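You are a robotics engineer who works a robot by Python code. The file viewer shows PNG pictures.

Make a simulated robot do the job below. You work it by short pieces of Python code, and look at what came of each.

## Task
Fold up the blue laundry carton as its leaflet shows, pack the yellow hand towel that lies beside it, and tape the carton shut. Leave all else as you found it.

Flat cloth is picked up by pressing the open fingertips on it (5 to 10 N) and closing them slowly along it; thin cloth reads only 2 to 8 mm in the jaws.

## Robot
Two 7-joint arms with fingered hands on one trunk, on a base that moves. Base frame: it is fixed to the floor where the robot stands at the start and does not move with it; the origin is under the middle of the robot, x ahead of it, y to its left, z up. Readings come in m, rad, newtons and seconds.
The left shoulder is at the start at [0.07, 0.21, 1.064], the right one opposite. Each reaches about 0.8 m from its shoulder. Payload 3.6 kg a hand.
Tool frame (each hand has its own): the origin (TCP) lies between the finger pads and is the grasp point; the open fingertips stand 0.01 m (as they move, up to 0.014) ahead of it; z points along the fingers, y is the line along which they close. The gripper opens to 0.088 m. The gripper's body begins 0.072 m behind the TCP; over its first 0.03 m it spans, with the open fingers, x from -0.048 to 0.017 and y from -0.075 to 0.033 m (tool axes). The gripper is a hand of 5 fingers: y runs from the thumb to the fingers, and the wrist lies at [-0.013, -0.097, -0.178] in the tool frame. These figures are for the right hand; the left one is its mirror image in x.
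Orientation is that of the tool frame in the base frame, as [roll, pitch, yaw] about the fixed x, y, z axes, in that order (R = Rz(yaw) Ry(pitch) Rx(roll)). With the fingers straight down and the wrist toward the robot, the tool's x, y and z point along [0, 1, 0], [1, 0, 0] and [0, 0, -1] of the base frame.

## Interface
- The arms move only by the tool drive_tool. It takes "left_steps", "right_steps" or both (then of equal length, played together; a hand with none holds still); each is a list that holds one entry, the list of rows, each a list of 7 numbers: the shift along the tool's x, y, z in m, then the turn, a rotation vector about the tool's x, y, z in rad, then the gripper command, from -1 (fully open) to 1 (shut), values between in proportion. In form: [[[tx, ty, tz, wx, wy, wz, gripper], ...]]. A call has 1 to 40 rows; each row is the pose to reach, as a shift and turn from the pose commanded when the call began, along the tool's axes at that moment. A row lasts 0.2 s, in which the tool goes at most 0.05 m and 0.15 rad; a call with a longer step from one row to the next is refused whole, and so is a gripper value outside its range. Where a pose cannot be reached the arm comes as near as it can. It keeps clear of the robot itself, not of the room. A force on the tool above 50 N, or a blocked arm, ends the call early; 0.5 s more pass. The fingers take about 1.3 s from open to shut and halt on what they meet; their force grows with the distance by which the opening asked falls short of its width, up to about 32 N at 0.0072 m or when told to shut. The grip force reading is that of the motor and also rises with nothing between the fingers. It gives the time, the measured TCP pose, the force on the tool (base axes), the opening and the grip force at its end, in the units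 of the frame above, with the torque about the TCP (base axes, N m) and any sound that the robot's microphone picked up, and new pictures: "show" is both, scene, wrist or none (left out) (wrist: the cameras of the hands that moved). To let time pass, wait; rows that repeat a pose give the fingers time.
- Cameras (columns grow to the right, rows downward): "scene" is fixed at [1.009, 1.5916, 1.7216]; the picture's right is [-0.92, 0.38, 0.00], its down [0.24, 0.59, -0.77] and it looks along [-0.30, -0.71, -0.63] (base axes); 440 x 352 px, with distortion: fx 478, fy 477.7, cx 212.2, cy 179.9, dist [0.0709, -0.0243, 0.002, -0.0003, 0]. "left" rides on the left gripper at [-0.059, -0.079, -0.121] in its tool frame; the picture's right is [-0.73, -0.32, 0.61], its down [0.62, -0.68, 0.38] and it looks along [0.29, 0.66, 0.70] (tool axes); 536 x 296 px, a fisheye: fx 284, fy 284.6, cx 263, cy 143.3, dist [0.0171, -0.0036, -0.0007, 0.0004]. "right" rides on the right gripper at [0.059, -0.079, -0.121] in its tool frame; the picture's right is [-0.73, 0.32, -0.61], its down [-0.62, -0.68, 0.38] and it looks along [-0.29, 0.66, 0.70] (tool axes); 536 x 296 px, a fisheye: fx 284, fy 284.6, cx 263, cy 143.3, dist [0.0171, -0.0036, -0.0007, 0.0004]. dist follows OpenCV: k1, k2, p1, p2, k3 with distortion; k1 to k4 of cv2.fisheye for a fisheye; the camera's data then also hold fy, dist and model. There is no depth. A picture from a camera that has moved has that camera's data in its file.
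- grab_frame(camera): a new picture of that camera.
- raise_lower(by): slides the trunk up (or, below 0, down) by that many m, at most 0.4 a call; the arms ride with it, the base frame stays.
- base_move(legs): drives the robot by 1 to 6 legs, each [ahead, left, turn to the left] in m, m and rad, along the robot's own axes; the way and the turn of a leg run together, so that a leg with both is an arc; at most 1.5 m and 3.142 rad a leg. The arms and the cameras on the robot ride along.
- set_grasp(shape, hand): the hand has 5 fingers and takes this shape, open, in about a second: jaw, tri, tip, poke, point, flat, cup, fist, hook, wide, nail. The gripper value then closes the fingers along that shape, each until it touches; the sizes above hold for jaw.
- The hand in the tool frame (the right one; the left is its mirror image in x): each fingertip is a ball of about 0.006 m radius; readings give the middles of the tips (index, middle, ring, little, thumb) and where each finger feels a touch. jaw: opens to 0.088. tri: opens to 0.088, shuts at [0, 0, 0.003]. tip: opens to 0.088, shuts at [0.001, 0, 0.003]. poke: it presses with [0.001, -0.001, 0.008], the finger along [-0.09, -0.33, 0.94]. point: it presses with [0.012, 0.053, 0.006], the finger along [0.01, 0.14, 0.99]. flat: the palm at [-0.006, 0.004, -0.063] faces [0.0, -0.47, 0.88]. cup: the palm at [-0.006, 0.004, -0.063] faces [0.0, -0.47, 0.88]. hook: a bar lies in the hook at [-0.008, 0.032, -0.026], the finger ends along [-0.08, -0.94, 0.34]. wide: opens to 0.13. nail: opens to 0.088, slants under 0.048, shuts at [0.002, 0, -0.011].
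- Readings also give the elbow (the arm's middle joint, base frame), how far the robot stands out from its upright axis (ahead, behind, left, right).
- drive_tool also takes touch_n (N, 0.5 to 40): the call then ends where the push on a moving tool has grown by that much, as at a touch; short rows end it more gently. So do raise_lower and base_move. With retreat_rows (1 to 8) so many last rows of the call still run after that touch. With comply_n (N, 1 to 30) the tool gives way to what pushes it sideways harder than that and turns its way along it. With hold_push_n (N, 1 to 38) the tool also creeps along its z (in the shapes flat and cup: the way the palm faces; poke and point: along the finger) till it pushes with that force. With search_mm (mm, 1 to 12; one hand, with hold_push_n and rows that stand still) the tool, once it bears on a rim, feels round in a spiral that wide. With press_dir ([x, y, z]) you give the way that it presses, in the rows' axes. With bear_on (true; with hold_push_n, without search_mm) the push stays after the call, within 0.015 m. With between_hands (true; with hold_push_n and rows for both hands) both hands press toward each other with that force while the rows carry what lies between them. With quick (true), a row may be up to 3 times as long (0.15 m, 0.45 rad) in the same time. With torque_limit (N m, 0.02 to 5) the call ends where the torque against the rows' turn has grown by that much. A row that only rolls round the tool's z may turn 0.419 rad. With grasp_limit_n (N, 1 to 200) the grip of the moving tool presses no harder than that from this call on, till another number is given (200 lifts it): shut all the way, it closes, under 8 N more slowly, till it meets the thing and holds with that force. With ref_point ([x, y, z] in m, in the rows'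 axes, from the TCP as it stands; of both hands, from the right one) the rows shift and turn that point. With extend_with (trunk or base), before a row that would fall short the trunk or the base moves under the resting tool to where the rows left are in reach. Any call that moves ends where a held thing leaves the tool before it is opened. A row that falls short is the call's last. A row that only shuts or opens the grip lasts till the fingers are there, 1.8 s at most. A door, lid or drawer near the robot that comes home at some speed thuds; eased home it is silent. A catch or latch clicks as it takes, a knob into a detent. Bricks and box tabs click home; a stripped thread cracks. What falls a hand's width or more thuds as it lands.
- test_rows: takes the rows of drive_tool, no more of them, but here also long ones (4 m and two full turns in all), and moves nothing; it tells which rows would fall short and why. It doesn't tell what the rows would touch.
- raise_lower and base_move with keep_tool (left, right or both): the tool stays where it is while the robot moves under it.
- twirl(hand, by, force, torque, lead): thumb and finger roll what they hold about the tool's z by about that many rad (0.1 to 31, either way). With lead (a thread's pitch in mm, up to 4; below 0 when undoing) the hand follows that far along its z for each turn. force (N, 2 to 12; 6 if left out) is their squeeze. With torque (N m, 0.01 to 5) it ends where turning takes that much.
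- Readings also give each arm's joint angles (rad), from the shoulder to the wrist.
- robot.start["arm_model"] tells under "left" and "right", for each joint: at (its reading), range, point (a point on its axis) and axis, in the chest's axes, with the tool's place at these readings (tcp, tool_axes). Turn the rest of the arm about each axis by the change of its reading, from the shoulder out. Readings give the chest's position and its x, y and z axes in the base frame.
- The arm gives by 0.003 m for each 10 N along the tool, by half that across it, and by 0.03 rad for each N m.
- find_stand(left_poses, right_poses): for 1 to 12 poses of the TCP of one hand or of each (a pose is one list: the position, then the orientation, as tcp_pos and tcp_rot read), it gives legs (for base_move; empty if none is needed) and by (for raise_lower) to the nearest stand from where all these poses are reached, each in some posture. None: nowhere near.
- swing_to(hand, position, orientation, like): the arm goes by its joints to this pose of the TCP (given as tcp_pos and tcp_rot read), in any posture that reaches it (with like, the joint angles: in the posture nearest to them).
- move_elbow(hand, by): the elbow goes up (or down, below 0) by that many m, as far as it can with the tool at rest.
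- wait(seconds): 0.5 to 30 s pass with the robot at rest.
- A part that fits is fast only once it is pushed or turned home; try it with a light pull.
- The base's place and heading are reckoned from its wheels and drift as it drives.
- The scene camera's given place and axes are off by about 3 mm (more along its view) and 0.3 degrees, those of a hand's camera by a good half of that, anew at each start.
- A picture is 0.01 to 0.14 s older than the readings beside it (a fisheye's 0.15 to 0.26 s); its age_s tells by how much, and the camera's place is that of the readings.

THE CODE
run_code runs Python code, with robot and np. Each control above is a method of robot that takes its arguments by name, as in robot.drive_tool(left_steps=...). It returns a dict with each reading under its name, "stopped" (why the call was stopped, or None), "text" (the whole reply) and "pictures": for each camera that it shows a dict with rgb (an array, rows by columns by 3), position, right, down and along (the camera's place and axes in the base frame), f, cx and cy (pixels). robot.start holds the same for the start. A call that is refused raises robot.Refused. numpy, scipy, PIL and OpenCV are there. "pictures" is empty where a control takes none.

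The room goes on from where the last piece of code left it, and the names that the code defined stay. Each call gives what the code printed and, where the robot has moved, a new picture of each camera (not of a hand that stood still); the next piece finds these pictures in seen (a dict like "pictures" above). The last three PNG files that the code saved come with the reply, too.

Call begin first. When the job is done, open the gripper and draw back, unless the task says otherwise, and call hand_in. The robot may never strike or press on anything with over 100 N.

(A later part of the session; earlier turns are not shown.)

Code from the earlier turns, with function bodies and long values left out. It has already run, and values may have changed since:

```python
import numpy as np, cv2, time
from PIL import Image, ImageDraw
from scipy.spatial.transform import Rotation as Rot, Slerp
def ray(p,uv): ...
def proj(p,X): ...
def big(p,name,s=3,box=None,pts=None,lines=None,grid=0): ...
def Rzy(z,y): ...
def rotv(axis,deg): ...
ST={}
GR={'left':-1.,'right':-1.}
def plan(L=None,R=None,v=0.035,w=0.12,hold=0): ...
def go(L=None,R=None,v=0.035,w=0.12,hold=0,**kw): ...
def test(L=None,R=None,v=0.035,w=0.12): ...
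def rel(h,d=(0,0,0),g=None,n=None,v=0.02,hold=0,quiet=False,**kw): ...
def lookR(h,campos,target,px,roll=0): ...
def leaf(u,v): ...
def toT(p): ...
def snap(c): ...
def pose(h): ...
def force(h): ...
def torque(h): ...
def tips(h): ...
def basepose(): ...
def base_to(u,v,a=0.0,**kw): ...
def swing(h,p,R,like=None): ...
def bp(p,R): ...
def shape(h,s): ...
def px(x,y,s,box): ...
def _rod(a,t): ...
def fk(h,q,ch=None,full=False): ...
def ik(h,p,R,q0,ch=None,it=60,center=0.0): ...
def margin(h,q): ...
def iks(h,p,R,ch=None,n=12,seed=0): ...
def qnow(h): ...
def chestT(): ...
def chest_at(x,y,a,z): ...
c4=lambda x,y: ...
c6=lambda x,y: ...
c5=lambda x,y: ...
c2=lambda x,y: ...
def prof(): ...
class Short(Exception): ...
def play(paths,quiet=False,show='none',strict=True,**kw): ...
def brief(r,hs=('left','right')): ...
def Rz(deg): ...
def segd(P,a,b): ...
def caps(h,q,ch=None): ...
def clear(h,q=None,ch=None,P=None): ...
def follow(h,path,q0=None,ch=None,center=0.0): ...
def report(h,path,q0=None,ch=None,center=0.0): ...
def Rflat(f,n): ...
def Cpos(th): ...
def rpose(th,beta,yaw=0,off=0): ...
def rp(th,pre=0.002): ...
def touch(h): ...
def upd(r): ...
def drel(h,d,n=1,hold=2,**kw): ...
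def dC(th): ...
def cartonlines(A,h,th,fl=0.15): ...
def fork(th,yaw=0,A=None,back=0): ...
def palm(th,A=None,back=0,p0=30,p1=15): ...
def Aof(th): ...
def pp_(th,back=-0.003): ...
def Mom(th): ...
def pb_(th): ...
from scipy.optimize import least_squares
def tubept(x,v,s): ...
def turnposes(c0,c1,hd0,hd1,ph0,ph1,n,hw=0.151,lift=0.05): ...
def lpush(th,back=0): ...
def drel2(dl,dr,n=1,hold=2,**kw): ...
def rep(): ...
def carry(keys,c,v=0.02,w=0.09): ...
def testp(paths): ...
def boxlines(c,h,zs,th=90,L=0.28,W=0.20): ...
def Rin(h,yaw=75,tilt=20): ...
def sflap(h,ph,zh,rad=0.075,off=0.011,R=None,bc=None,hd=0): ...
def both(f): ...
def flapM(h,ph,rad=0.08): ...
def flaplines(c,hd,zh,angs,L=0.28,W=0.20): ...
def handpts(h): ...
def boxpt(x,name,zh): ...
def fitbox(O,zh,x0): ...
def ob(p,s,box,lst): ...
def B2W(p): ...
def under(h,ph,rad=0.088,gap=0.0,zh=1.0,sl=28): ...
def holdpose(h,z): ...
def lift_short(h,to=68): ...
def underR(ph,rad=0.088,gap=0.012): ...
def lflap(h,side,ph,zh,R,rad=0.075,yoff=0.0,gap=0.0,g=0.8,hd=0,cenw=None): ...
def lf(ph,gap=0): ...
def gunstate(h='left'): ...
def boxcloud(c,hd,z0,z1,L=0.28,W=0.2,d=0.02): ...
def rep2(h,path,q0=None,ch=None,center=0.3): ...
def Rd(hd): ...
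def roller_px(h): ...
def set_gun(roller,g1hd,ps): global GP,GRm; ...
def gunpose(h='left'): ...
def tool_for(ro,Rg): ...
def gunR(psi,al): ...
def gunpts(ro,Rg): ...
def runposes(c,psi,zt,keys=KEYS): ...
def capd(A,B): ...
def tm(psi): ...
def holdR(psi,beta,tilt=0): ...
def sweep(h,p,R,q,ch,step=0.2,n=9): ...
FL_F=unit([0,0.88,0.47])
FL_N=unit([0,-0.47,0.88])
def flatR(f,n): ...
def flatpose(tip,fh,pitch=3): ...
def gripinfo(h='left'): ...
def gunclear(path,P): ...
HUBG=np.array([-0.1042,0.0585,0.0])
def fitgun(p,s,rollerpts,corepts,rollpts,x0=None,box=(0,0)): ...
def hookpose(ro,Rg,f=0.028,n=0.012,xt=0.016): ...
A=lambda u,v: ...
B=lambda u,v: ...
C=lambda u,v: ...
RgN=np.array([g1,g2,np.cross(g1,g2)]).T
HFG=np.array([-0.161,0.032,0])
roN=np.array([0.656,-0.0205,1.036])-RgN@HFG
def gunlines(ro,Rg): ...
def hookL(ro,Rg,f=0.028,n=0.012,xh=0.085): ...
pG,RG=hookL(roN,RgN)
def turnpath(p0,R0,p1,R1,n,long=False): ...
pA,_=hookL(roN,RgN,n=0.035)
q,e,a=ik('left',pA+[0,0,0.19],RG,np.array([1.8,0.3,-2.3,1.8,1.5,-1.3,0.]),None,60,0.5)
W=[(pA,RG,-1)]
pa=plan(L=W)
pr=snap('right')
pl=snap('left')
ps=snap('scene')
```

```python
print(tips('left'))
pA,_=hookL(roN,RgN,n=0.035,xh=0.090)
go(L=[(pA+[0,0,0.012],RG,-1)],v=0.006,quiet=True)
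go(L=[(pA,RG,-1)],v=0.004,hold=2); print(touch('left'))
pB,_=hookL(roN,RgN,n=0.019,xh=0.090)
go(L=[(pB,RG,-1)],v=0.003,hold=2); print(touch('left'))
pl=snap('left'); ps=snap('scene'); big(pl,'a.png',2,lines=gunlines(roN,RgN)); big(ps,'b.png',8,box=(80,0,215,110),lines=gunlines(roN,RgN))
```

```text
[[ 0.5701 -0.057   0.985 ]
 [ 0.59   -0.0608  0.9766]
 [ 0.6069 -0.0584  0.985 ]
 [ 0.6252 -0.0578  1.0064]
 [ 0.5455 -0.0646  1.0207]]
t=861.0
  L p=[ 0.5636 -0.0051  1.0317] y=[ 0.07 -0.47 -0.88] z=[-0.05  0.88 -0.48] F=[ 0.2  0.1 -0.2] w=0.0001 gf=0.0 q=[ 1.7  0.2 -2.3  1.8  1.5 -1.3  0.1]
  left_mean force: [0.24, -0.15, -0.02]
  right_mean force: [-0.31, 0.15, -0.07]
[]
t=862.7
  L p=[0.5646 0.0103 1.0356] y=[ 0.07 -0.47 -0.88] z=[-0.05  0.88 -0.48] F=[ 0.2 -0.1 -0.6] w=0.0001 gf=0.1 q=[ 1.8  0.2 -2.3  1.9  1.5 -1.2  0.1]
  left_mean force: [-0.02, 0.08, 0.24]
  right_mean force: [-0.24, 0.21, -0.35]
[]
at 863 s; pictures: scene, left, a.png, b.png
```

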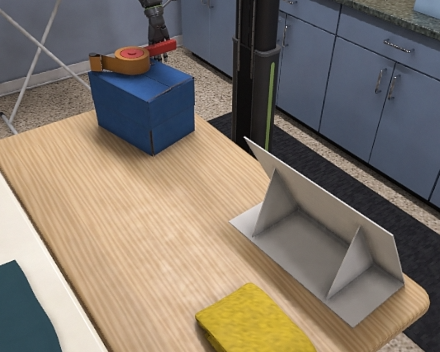

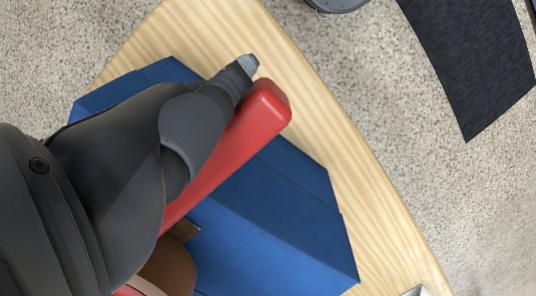

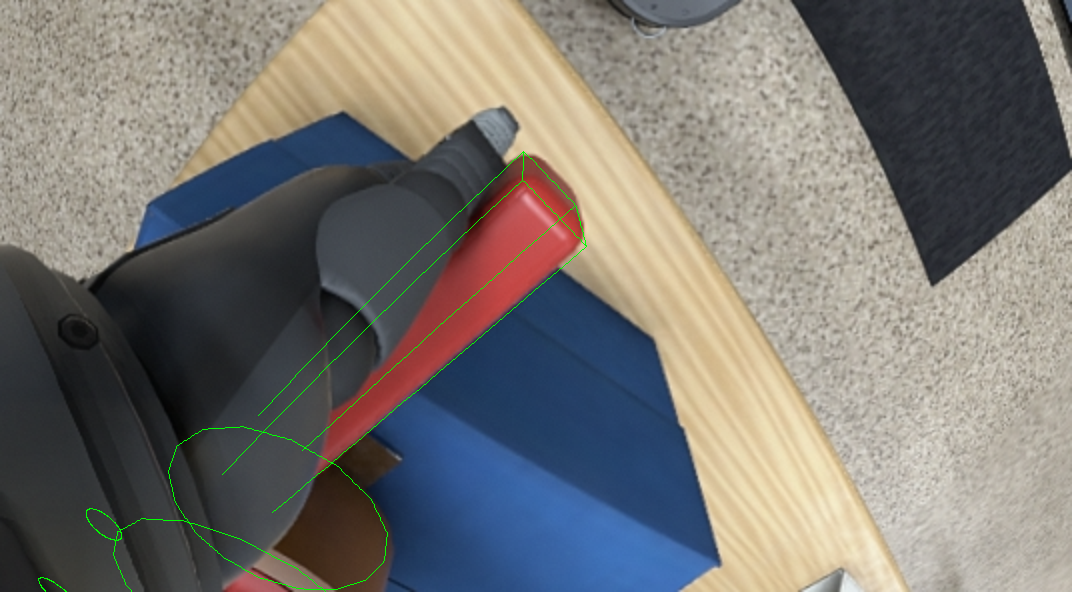

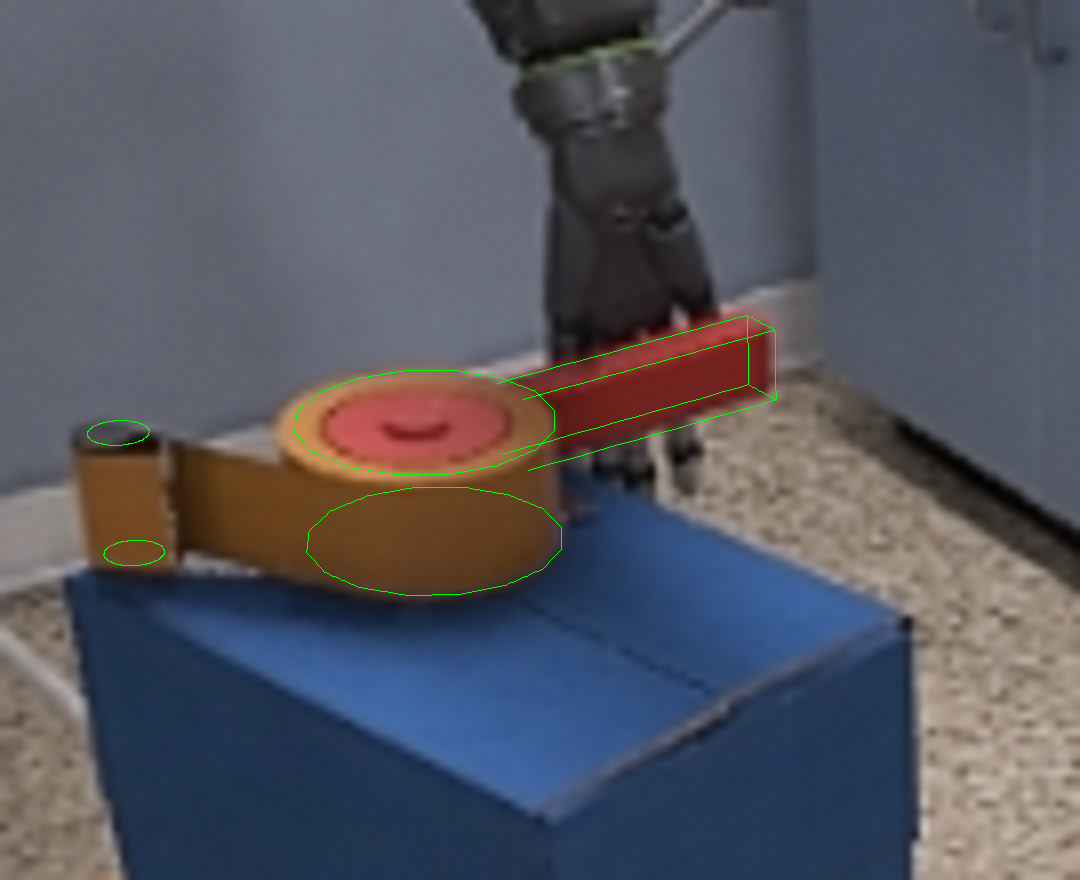

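```python
pB,_=hookL(roN,RgN,f=0.017,n=0.018,xh=0.090)
go(L=[(pB,RG,-1)],v=0.003,hold=2); print(touch('left'))
r=shape('left','hook'); brief(r,('left',)); print(np.array(ST['left_fingertips']))
pl=snap('left'); ps=snap('scene'); big(pl,'a.png',2,lines=gunlines(roN,RgN)); big(ps,'b.png',8,box=(80,0,215,110),lines=gunlines(roN,RgN))
```

```text
t=864.2
  L p=[0.562  0.014  1.0241] y=[ 0.07 -0.46 -0.88] z=[-0.05  0.88 -0.46] F=[-0.6  0.4  0. ] w=0.0001 gf=0.0 q=[ 1.7  0.2 -2.4  1.9  1.5 -1.2  0.1]
  left_mean force: [0.16, -0.27, -0.01]
  left_touch: [-, -, -, -, [-0.0189, 0.0028, -0.0548]]
  right_mean force: [-0.37, 0.05, 0.17]
[None, None, None, None, [0.546, -0.037, 1.046]]
t=865.1
  L p=[0.5621 0.0141 1.0239] y=[ 0.07 -0.46 -0.88] z=[-0.05  0.88 -0.46] F=[-0.9 -0.3 -1.5] w=0.0399 gf=0.0 q=[ 1.7  0.2 -2.4  1.9  1.5 -1.2  0.1]
  left_touch: [-, -, -, [0.0393, 0.0195, -0.0256], [-0.0352, 0.0219, -0.0385]]
[[-0.0072  0.0302 -0.0125]
 [ 0.0093  0.0335 -0.0087]
 [ 0.0243  0.0298 -0.0118]
 [ 0.0403  0.0224 -0.0236]
 [-0.0407  0.0422 -0.0364]]
at 865 s; pictures: scene, left, a.png, b.png
```

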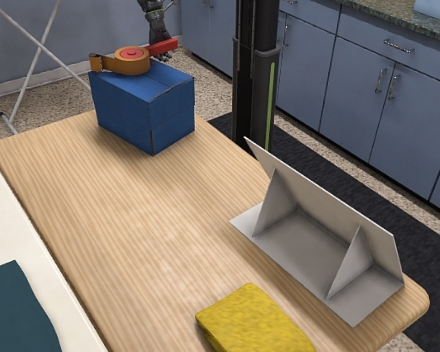

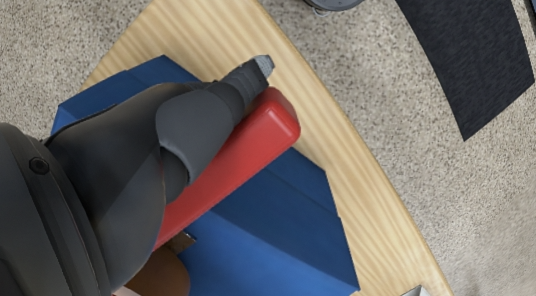

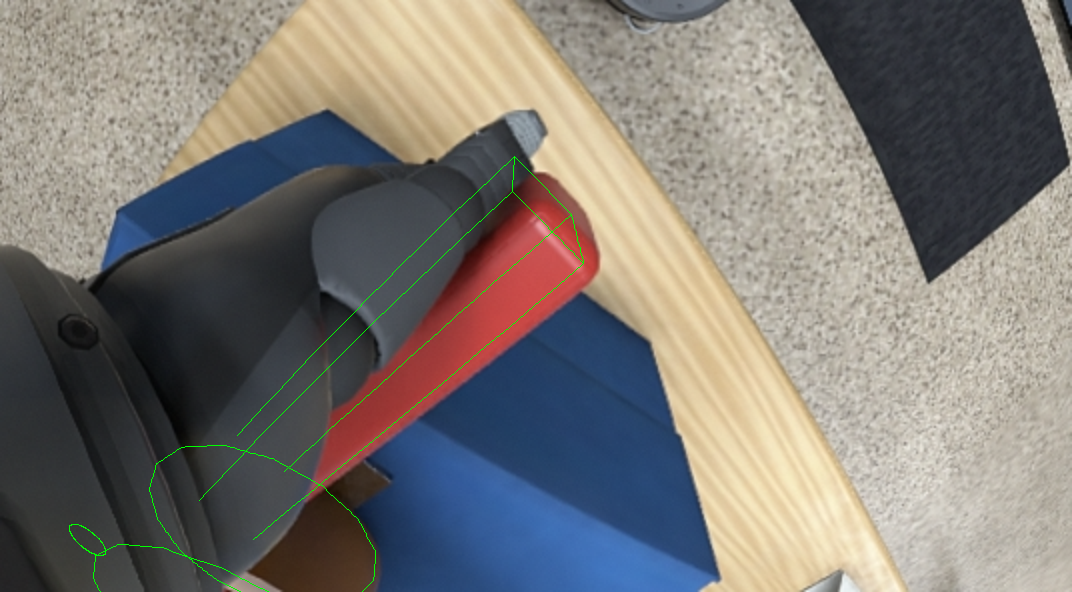

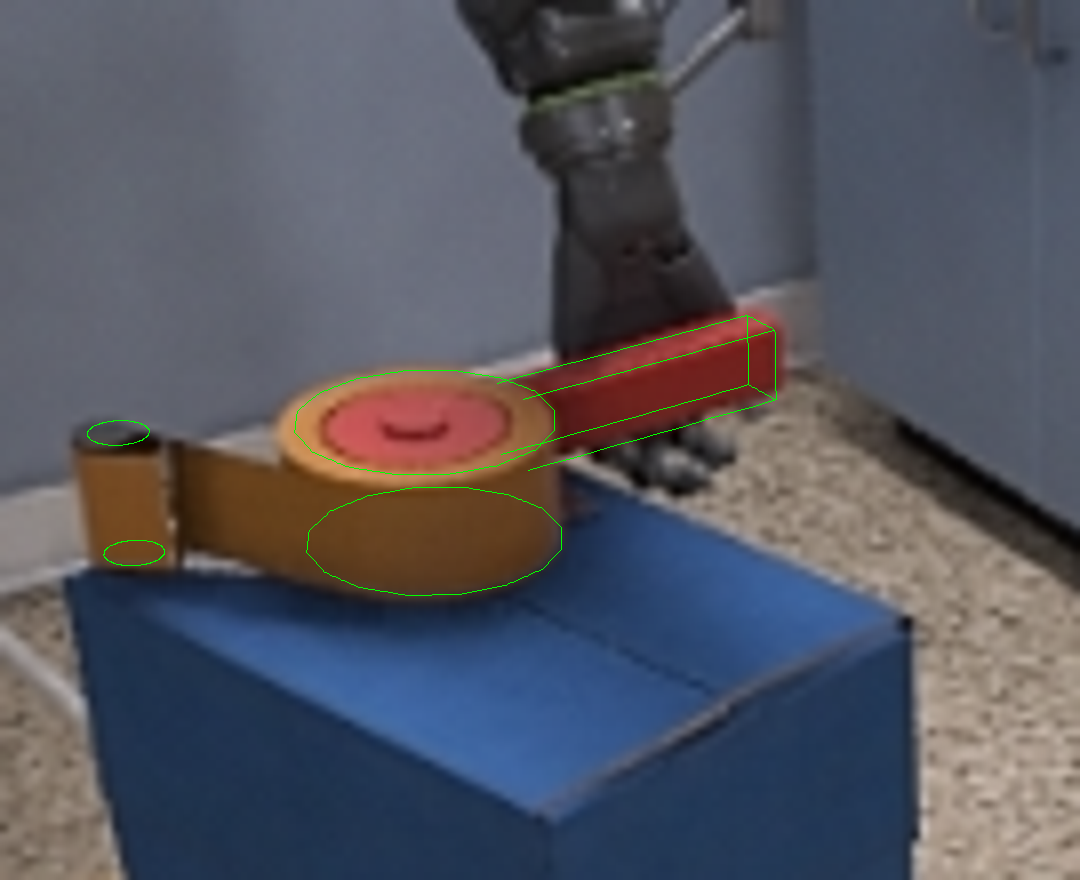

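```python
def fn(v): v=np.array(v); d=v-[0,0.004,-0.063]; return [round(float(v[0]),3),round(float(d@FL_F),3),round(float(d@FL_N),3)]
def hookinfo(h='left'):
    T=ST.get(h+'_touch') or []
    print(' w %.4f gf %.1f F'%(ST[h+'_width'],ST[h+'_gripper_force']),force(h).round(1),'M',torque(h).round(2),'\n  touch(x,f,n)',[fn(t) if t is not None else None for t in T],'\n  tips',[fn(t) for t in ST[h+'_fingertips']])
p,R=pose('left'); piv=p+R@[-0.035,0.022,-0.0385]
go(L=[(piv+Rz(8)@(p-piv),Rz(8)@R,-1)],w=0.04,hold=1,quiet=True); hookinfo()
for g in(-0.5,0,1):
    rel('left',g=g,hold=2,quiet=True); hookinfo()
pl=snap('left'); ps=snap('scene'); big(pl,'a.png',2,lines=gunlines(roN,RgN)); big(ps,'b.png',8,box=(80,0,215,110),lines=gunlines(roN,RgN))
```

```text
w 0.0399 gf 0.0 F [ 0.2 -0.4 -1. ] M [0.01 0.05 0.02] 
  touch(x,f,n) [None, None, None, [0.04, 0.027, 0.026], None] 
  tips [[-0.007, 0.044, 0.032], [0.009, 0.05, 0.035], [0.024, 0.042, 0.035], [0.04, 0.031, 0.026], [-0.042, 0.045, 0.008]]
 w 0.0275 gf 2.2 F [0.4 0.8 1. ] M [0.04 0.03 0.01] 
  touch(x,f,n) [None, None, None, [0.039, 0.017, 0.026], None] 
  tips [[-0.007, 0.028, 0.031], [0.009, 0.03, 0.034], [0.023, 0.026, 0.032], [0.039, 0.022, 0.026], [-0.035, 0.048, 0.005]]
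 w 0.0221 gf 5.6 F [-0.3  0.3 -0.1] M [0.04 0.1  0.03] 
  touch(x,f,n) [None, None, None, [0.038, 0.015, 0.025], None] 
  tips [[-0.007, 0.02, 0.028], [0.009, 0.023, 0.032], [0.023, 0.02, 0.031], [0.038, 0.018, 0.025], [-0.033, 0.047, 0.004]]
 w 0.0136 gf 20.1 F [ 1.  -0.2 -0.8] M [0.02 0.07 0.02] 
  touch(x,f,n) [None, None, [0.024, 0.006, 0.029], [0.038, 0.009, 0.023], None] 
  tips [[-0.006, 0.014, 0.024], [0.009, 0.013, 0.025], [0.023, 0.012, 0.025], [0.038, 0.012, 0.023], [-0.031, 0.047, 0.004]]
at 871 s; pictures: scene, left, a.png, b.png
```

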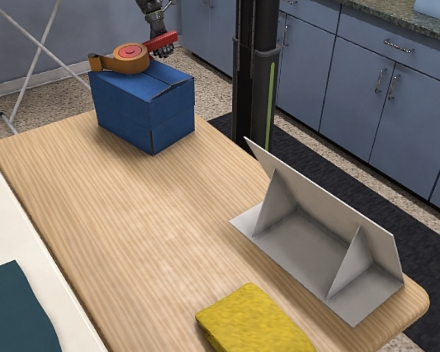

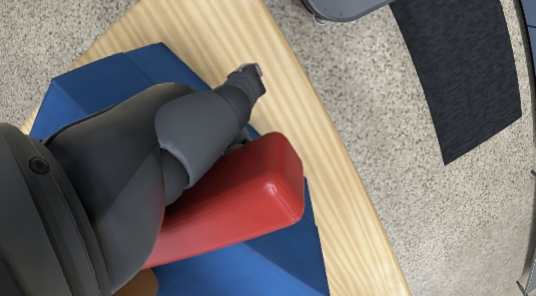

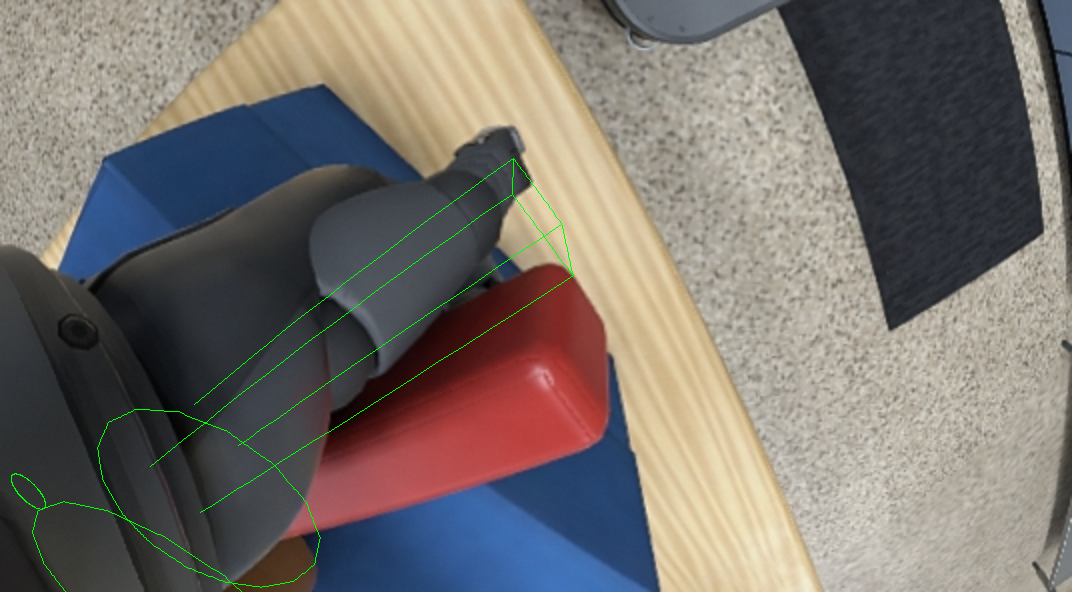

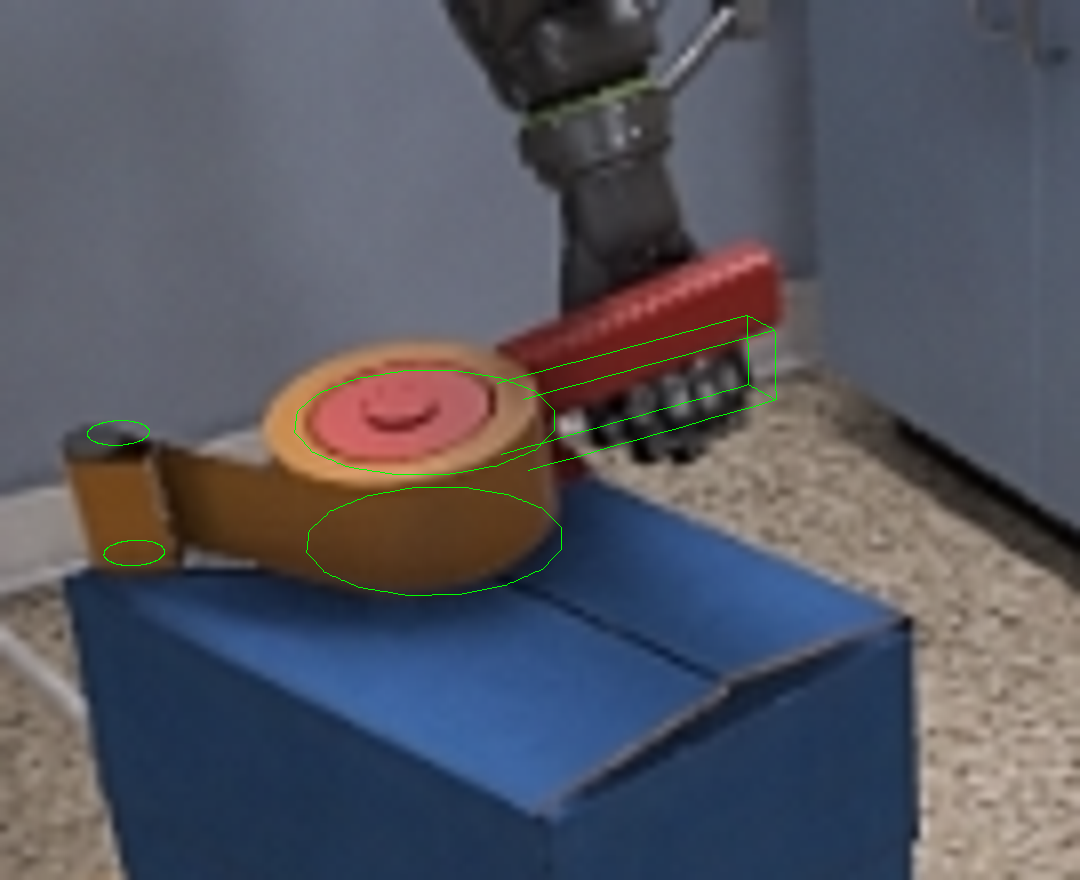

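```python
p,R=pose('left')
play({'left':[(p,R,g) for g in np.linspace(0.8,-1,10)]+[(p,R,-1)]*2},quiet=True); hookinfo()
shape('left','flat'); hookinfo()
pA,_=hookL(roN,RgN,f=0.02,n=0.03,xh=0.11)
go(L=[(pA,RG,-1)],v=0.006,hold=1)
pl=snap('left'); ps=snap('scene'); pr=snap('right'); big(pl,'a.png',2,lines=gunlines(roN,RgN)); big(ps,'b.png',8,box=(80,0,215,110),lines=gunlines(roN,RgN))
```

```text
w 0.0397 gf 0.1 F [ 0.5  0.5 -0.3] M [0.02 0.03 0.02] 
  touch(x,f,n) [None, None, None, [0.04, 0.025, 0.027], None] 
  tips [[-0.006, 0.044, 0.031], [0.009, 0.049, 0.035], [0.022, 0.043, 0.033], [0.041, 0.03, 0.026], [-0.041, 0.045, 0.007]]
 w 0.0806 gf 0.0 F [0.2 0.7 0.6] M [0.03 0.   0.  ] 
  touch(x,f,n) [] 
  tips [[-0.01, 0.087, 0.003], [0.009, 0.095, 0.007], [0.028, 0.086, 0.007], [0.045, 0.066, 0.006], [-0.035, 0.05, 0.0]]
t=877.3
  L p=[ 0.5452 -0.0001  1.0247] y=[ 0.07 -0.47 -0.88] z=[-0.04  0.88 -0.48] F=[ 0.6 -0.1 -0.6] w=0.0000 gf=0.0 q=[ 1.7  0.2 -2.3  1.9  1.5 -1.2  0.2]
at 877 s; pictures: scene, left, a.png, b.png
```

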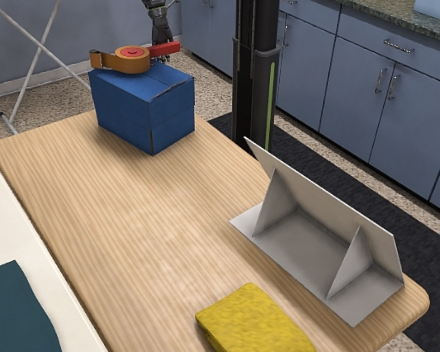

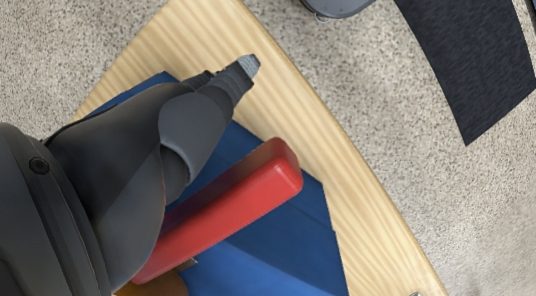

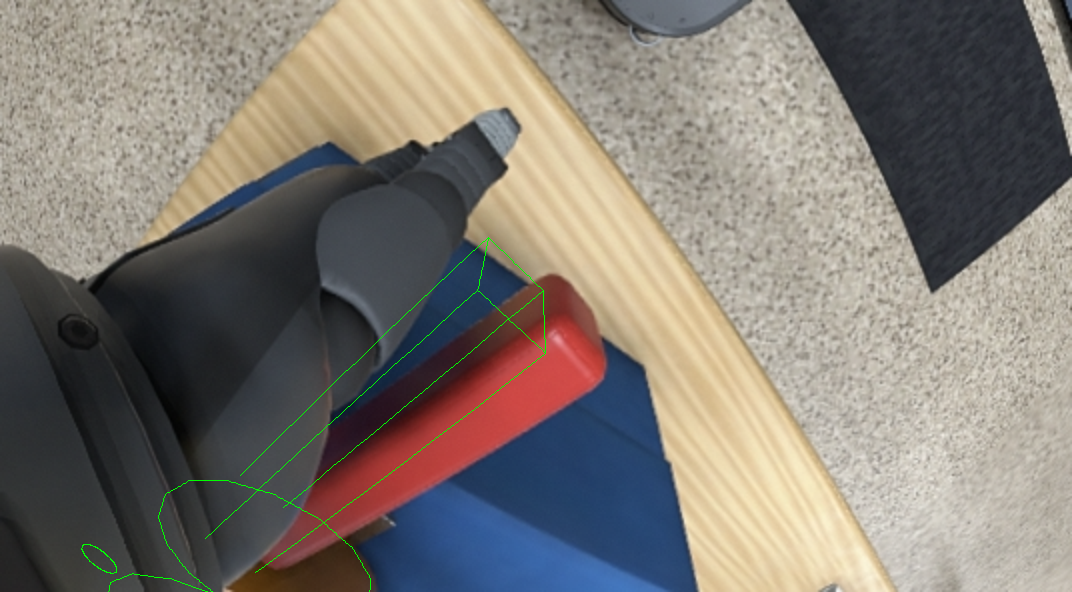

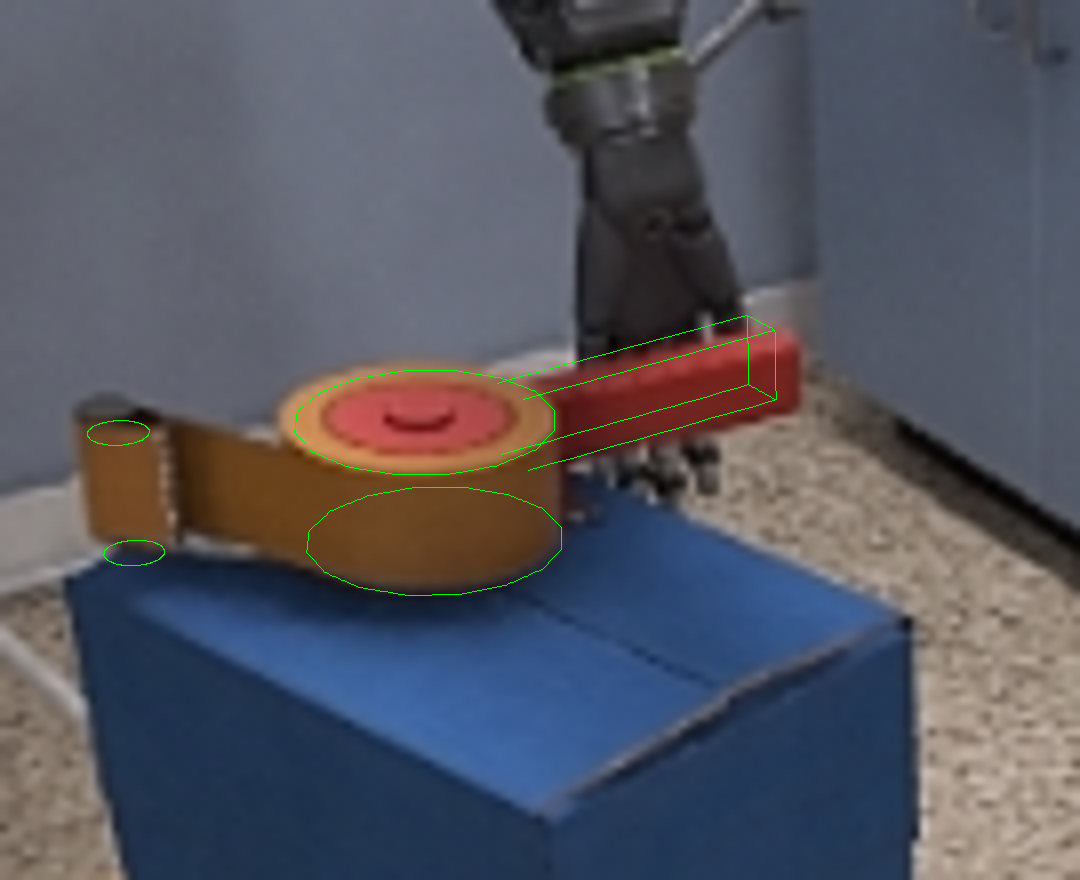

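```python
big(pr,'c.png',5,box=(160,60,330,200),lines=gunlines(roN,RgN),grid=10)
big(pl,'a.png',5,box=(120,110,330,296),grid=10)
```

```text
at 877 s; pictures: c.png, a.png
```

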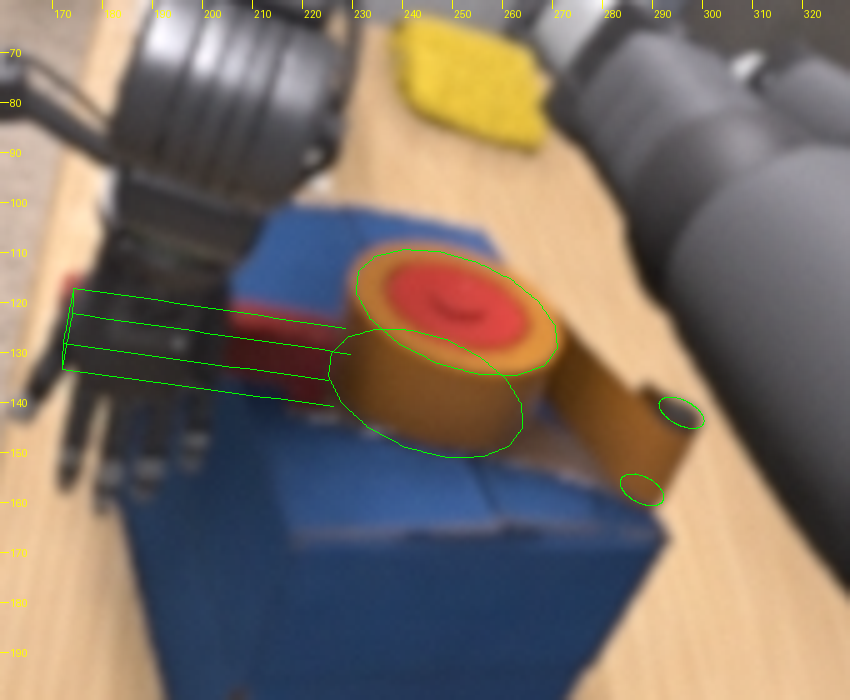

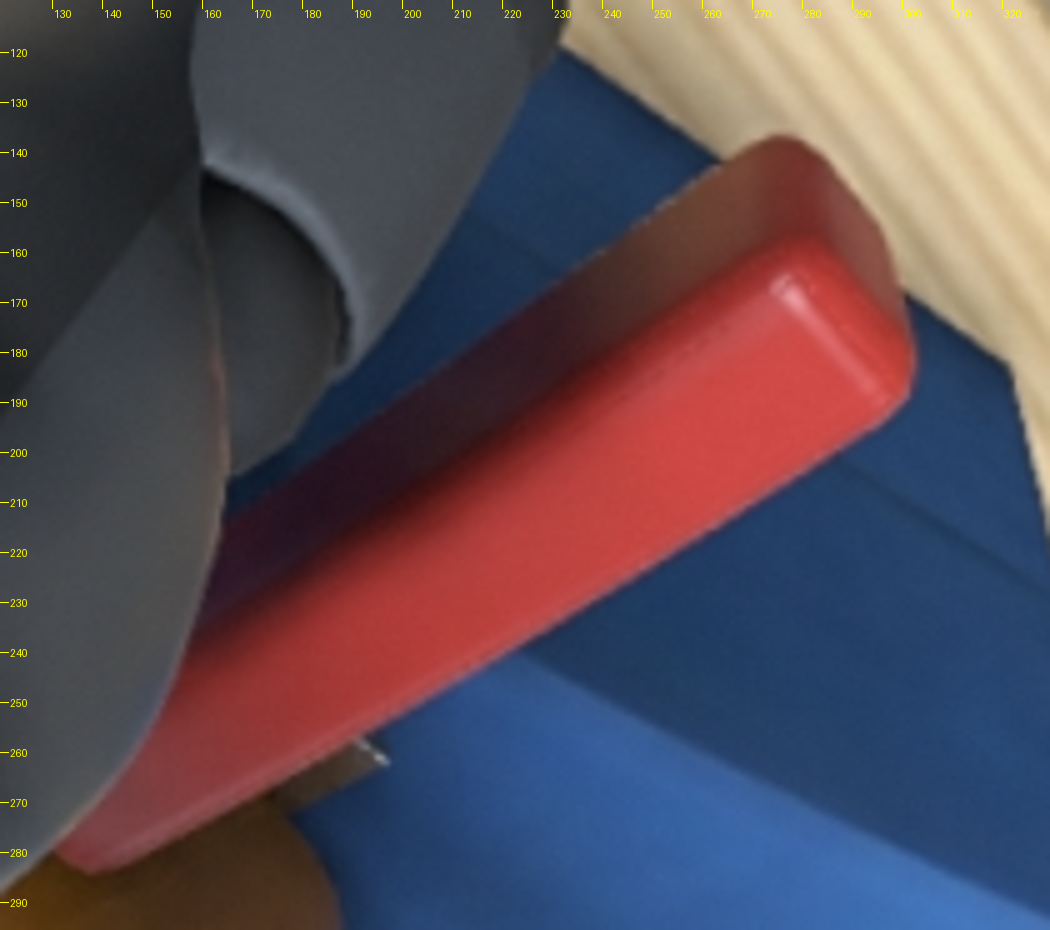

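```python
def fitpts(obs,ro,Rg,prior=0.02):
    def res(x):
        R=Rot.from_rotvec(x[3:]).as_matrix()@Rg; o=ro+x[:3]; out=[]
        for p,uv,X in obs:
            d=ray(p,uv); v=o+R@np.array(X)-p['position']; e=v-d*(v@d); out+=list(e/(0.001+0.002*np.linalg.norm(v)))
        return np.r_[out,x[3:]/0.1]
    f=least_squares(res,np.zeros(6)); R=Rot.from_rotvec(f.x[3:]).as_matrix()@Rg; o=ro+f.x[:3]
    print('res px',[round(float(np.linalg.norm(proj(p,o+R@np.array(X))-np.array(uv))),1) for p,uv,X in obs],'roller',o,'g1',R[:,0].round(3),'g3',R[:,2].round(3)); return o,R
A=lambda u,v,X:(pl,px(u,v,5,(120,110)),X); B=lambda u,v,X:(ps,px(u,v,8,(80,0)),X); C=lambda u,v,X:(pr,px(u,v,5,(160,60)),X)
KN=HUBG+[0,0,0.029]; RT=[0,0,0.0255]
obs=[A(800,240,[-0.289,0.022,0.0155]),A(925,385,[-0.289,0.042,0.0155]),A(785,125,[-0.289,0.022,-0.0155]),A(90,880,[-0.161,0.042,0.0155]),B(420,412,KN),B(107,407,RT),C(457,303,KN),C(680,414,RT)]
roN,RgN=fitpts(obs,roN,RgN)
pA,RG=hookL(roN,RgN,f=0.014,n=0.025,xh=0.114); go(L=[(pA,RG,-1)],v=0.005,w=0.04,quiet=True)
pB,_=hookL(roN,RgN,f=0.014,n=0.009,xh=0.114); go(L=[(pB,RG,-1)],v=0.002,hold=2,quiet=True); hookinfo()
pl=snap('left'); ps=snap('scene'); big(pl,'a.png',2,lines=gunlines(roN,RgN)); big(ps,'b.png',8,box=(80,0,215,110),lines=gunlines(roN,RgN))
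```

```text
res px [0.3, 1.4, 1.6, 0.4, 1.2, 2.1, 0.1, 0.8] roller [ 0.8113 -0.0535  1.0486] g1 [ 0.993 -0.042  0.106] g3 [-0.107 -0.024  0.994]
 w 0.0000 gf 0.0 F [-0.5 -0.2  0.1] M [0.01 0.01 0.  ] 
  touch(x,f,n) [None, None, None, None, [-0.019, 0.005, 0.008]] 
  tips [[-0.01, 0.088, 0.001], [0.009, 0.098, -0.001], [0.027, 0.089, 0.001], [0.046, 0.068, 0.001], [-0.034, 0.049, 0.001]]
at 882 s; pictures: scene, left, a.png, b.png
```

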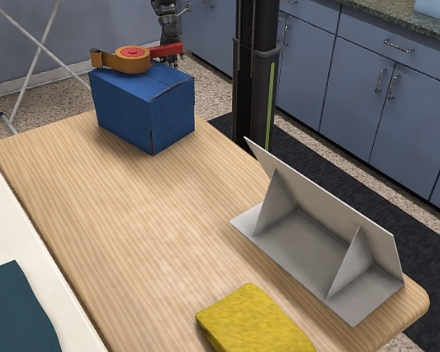

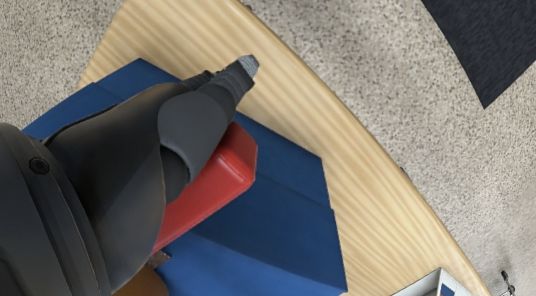

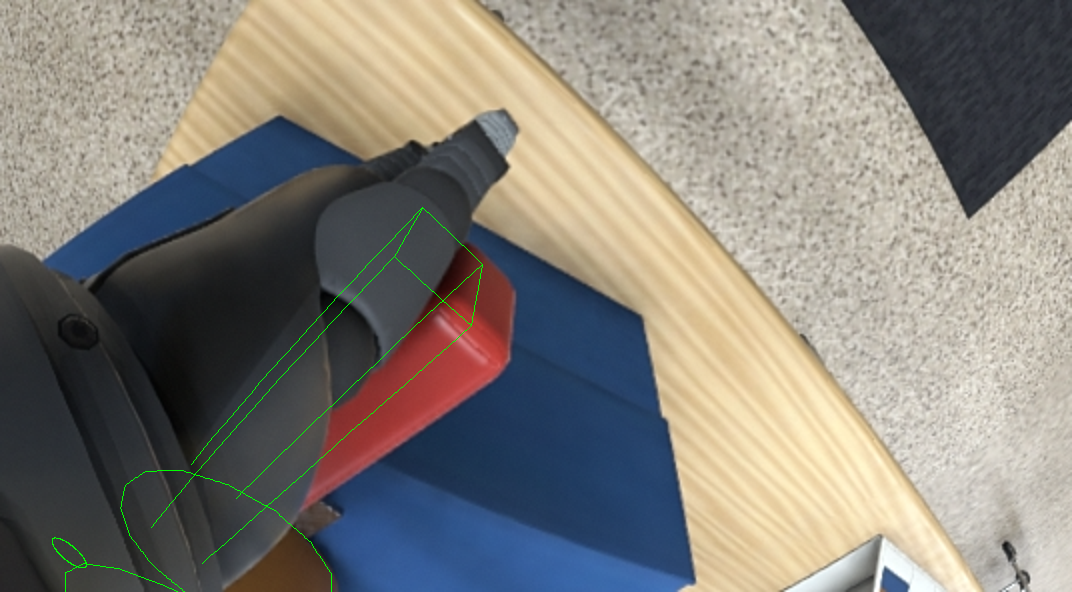

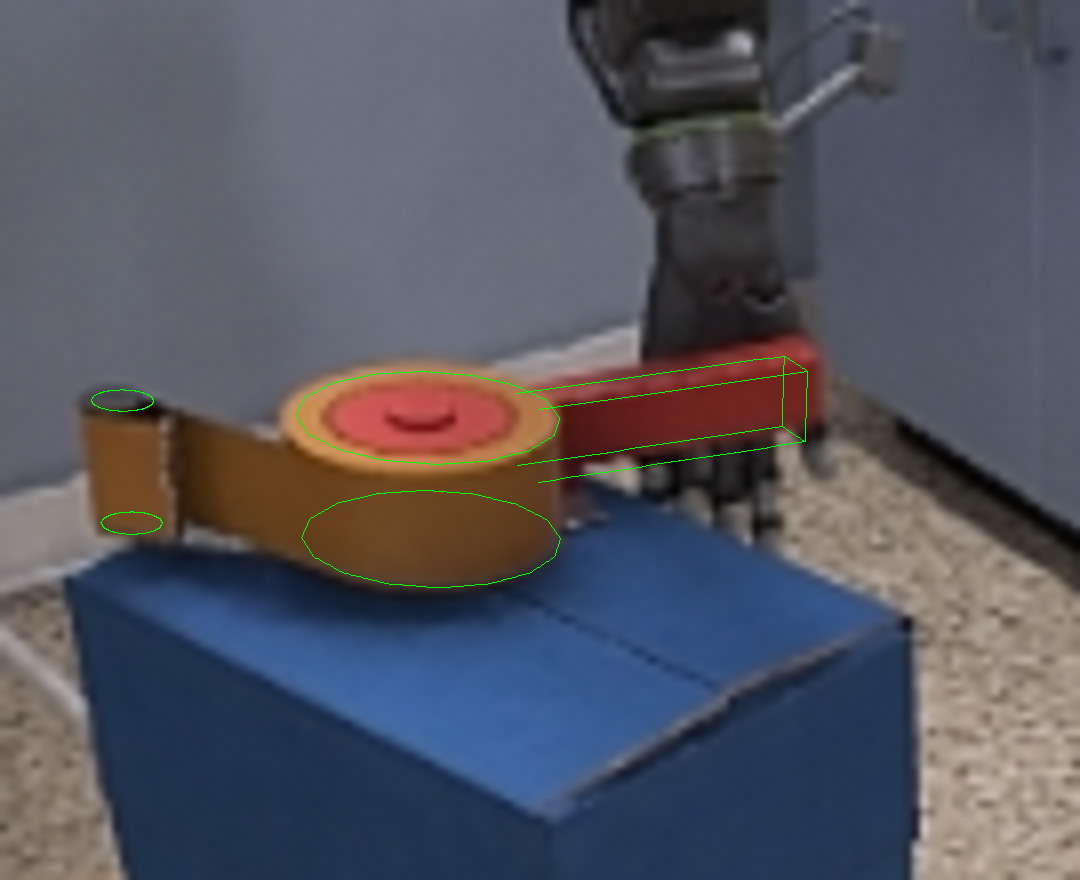

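```python
p,R=pose('left'); p=p-R[:,0]*0.004; piv=p+R@(np.array([-0.019,0.004,-0.063])+0.005*FL_F+0.008*FL_N); ax_=-R@FL_F
go(L=[(piv+rotv(ax_,7)@(p-piv)+0.002*R@FL_N,rotv(ax_,7)@R,-1)],w=0.03,hold=1,quiet=True); hookinfo(); pl0=snap('left')
shape('left','hook'); hookinfo(); pl1=snap('left')
for g in(-0.5,0):
    rel('left',g=g,hold=2,quiet=True); hookinfo()
pl=snap('left'); ps=snap('scene'); Image.fromarray(np.vstack([pl0['rgb'],pl1['rgb'],pl['rgb']])).save('a.png'); big(ps,'b.png',8,box=(80,0,215,110),lines=gunlines(roN,RgN))
```

```text
w 0.0000 gf 0.1 F [ 0.4 -0.2 -0.4] M [ 0.03 -0.01 -0.01] 
  touch(x,f,n) [] 
  tips [[-0.01, 0.088, 0.001], [0.009, 0.098, -0.001], [0.027, 0.089, 0.001], [0.046, 0.068, 0.001], [-0.033, 0.049, -0.0]]
 w 0.0399 gf 0.1 F [-0.4 -0.3  0.6] M [ 0.02 -0.   -0.06] 
  touch(x,f,n) [None, None, None, [0.043, 0.024, 0.001], None] 
  tips [[-0.007, 0.045, 0.032], [0.009, 0.053, 0.035], [0.024, 0.046, 0.033], [0.04, 0.034, 0.026], [-0.04, 0.046, 0.007]]
 w 0.0274 gf 4.2 F [0.6 0.1 0. ] M [-0.03  0.04  0.04] 
  touch(x,f,n) [None, None, None, [0.037, 0.017, 0.024], None] 
  tips [[-0.008, 0.029, 0.03], [0.009, 0.03, 0.033], [0.023, 0.028, 0.033], [0.038, 0.021, 0.025], [-0.038, 0.048, 0.007]]
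 w 0.0190 gf 5.5 F [1.1 0.4 0.3] M [-0.02  0.02  0.  ] 
  touch(x,f,n) [None, None, None, [0.038, 0.012, 0.021], None] 
  tips [[-0.007, 0.019, 0.026], [0.009, 0.02, 0.031], [0.023, 0.018, 0.028], [0.038, 0.015, 0.025], [-0.033, 0.047, 0.004]]
at 886 s; pictures: scene, left, a.png, b.png
```

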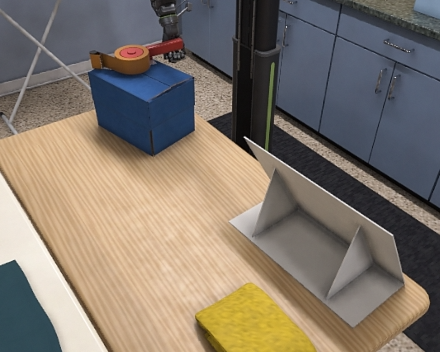

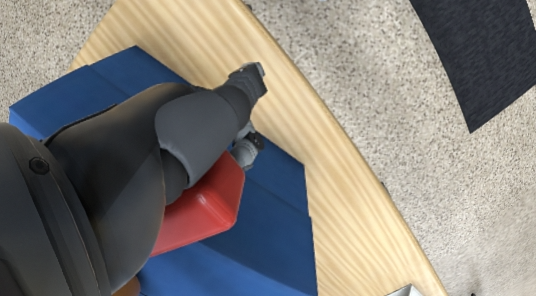

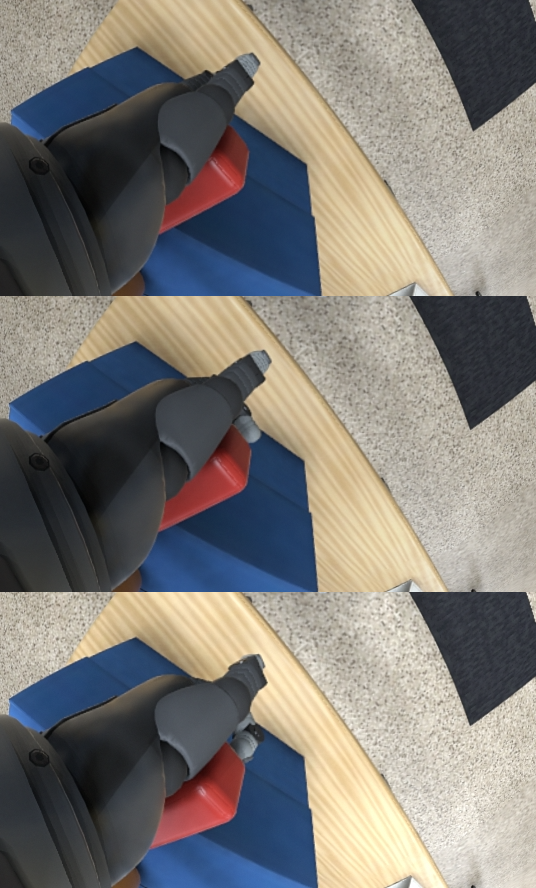

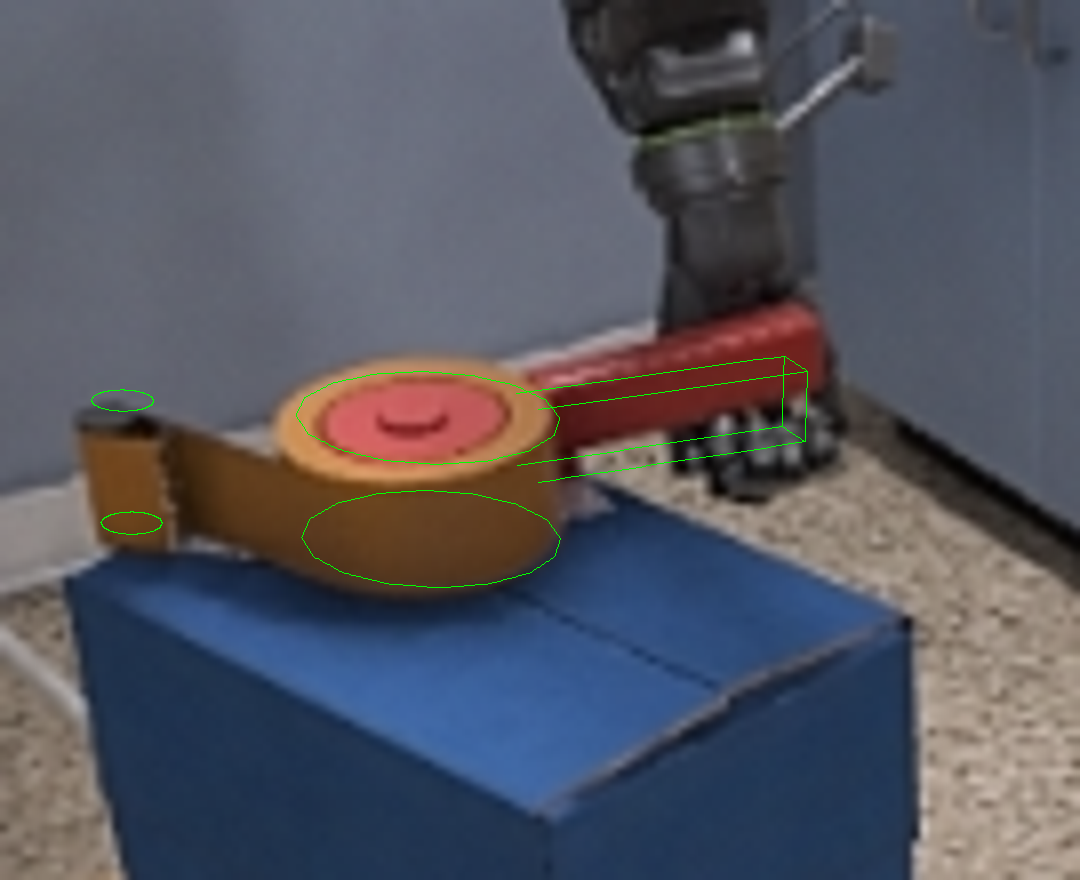

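```python
p,R=pose('left')
play({'left':[(p,R,g) for g in np.linspace(-0.1,-1,6)]+[(p,R,-1)]*2},quiet=True)
shape('left','flat')
n_=R@FL_N
go(L=[(p-0.03*n_,R,-1),(p-0.03*n_+[0,0,0.20],R,-1)],v=0.02)
ps=snap('scene'); pl=snap('left'); pr=snap('right')
big(pl,'a.png',4,box=(160,20,400,260),lines=gunlines(roN,RgN)); big(ps,'b.png',8,box=(80,0,215,110),lines=gunlines(roN,RgN)); big(pr,'c.png',5,box=(160,60,330,200),lines=gunlines(roN,RgN))
def jawB(ro,Rg,back=0.034,depth=0.010,tilt=15):
    R=rotv(Rg[:,1],-tilt)@Rzy(-Rg[:,2],-Rg[:,1]); return ro+Rg@(HFG+[-back,0,-depth]),R
pG,RG=jawB(roN,RgN); print(pG,RG.round(2))
for bx,by,a,cz in [(0.16,0.05,0,1.38),(0.16,0.15,0,1.38),(0.2,0.15,0,1.38),(0.2,0.05,0.3,1.38),(0.16,0.25,0,1.38)]:
    ch=chest_at(bx,by,a,cz); print(bx,by,a,cz,[(round(margin('right',q),2),q.round(1).tolist()) for q in iks('right',pG,RG,ch,n=8)[:3]])
```

```text
t=892.9
  L p=[0.5343 0.0169 1.208 ] y=[ 0.13 -0.45 -0.89] z=[-0.02  0.89 -0.45] F=[ 0.  -0.3  0.1] w=0.0000 gf=0.0 q=[ 2.3  0.2 -2.3  2.2  1.9 -1.3  0.1]
[ 0.6199 -0.0131  1.0189] [[ 0.93 -0.04  0.36]
 [-0.05 -1.    0.01]
 [ 0.36 -0.03 -0.93]]
0.16 0.05 0 1.38 [(0.05, [1.7, -0.1, -2.4, 1.7, 1.5, -1.4, -2.8])]
0.16 0.15 0 1.38 [(0.03, [1.8, 0.2, -2.5, 1.9, 1.3, -1.3, -2.7])]
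0.2 0.15 0 1.38 [(0.03, [1.8, 0.1, -2.5, 2.0, 1.2, -1.4, -2.6])]
0.2 0.05 0.3 1.38 [(0.03, [1.8, 0.2, -2.5, 2.1, 1.4, -1.4, -2.4])]
0.16 0.25 0 1.38 [(0.03, [1.8, 0.5, -2.5, 2.0, 1.0, -1.4, -2.9])]
at 893 s; pictures: scene, left, a.png, b.png, c.png
```

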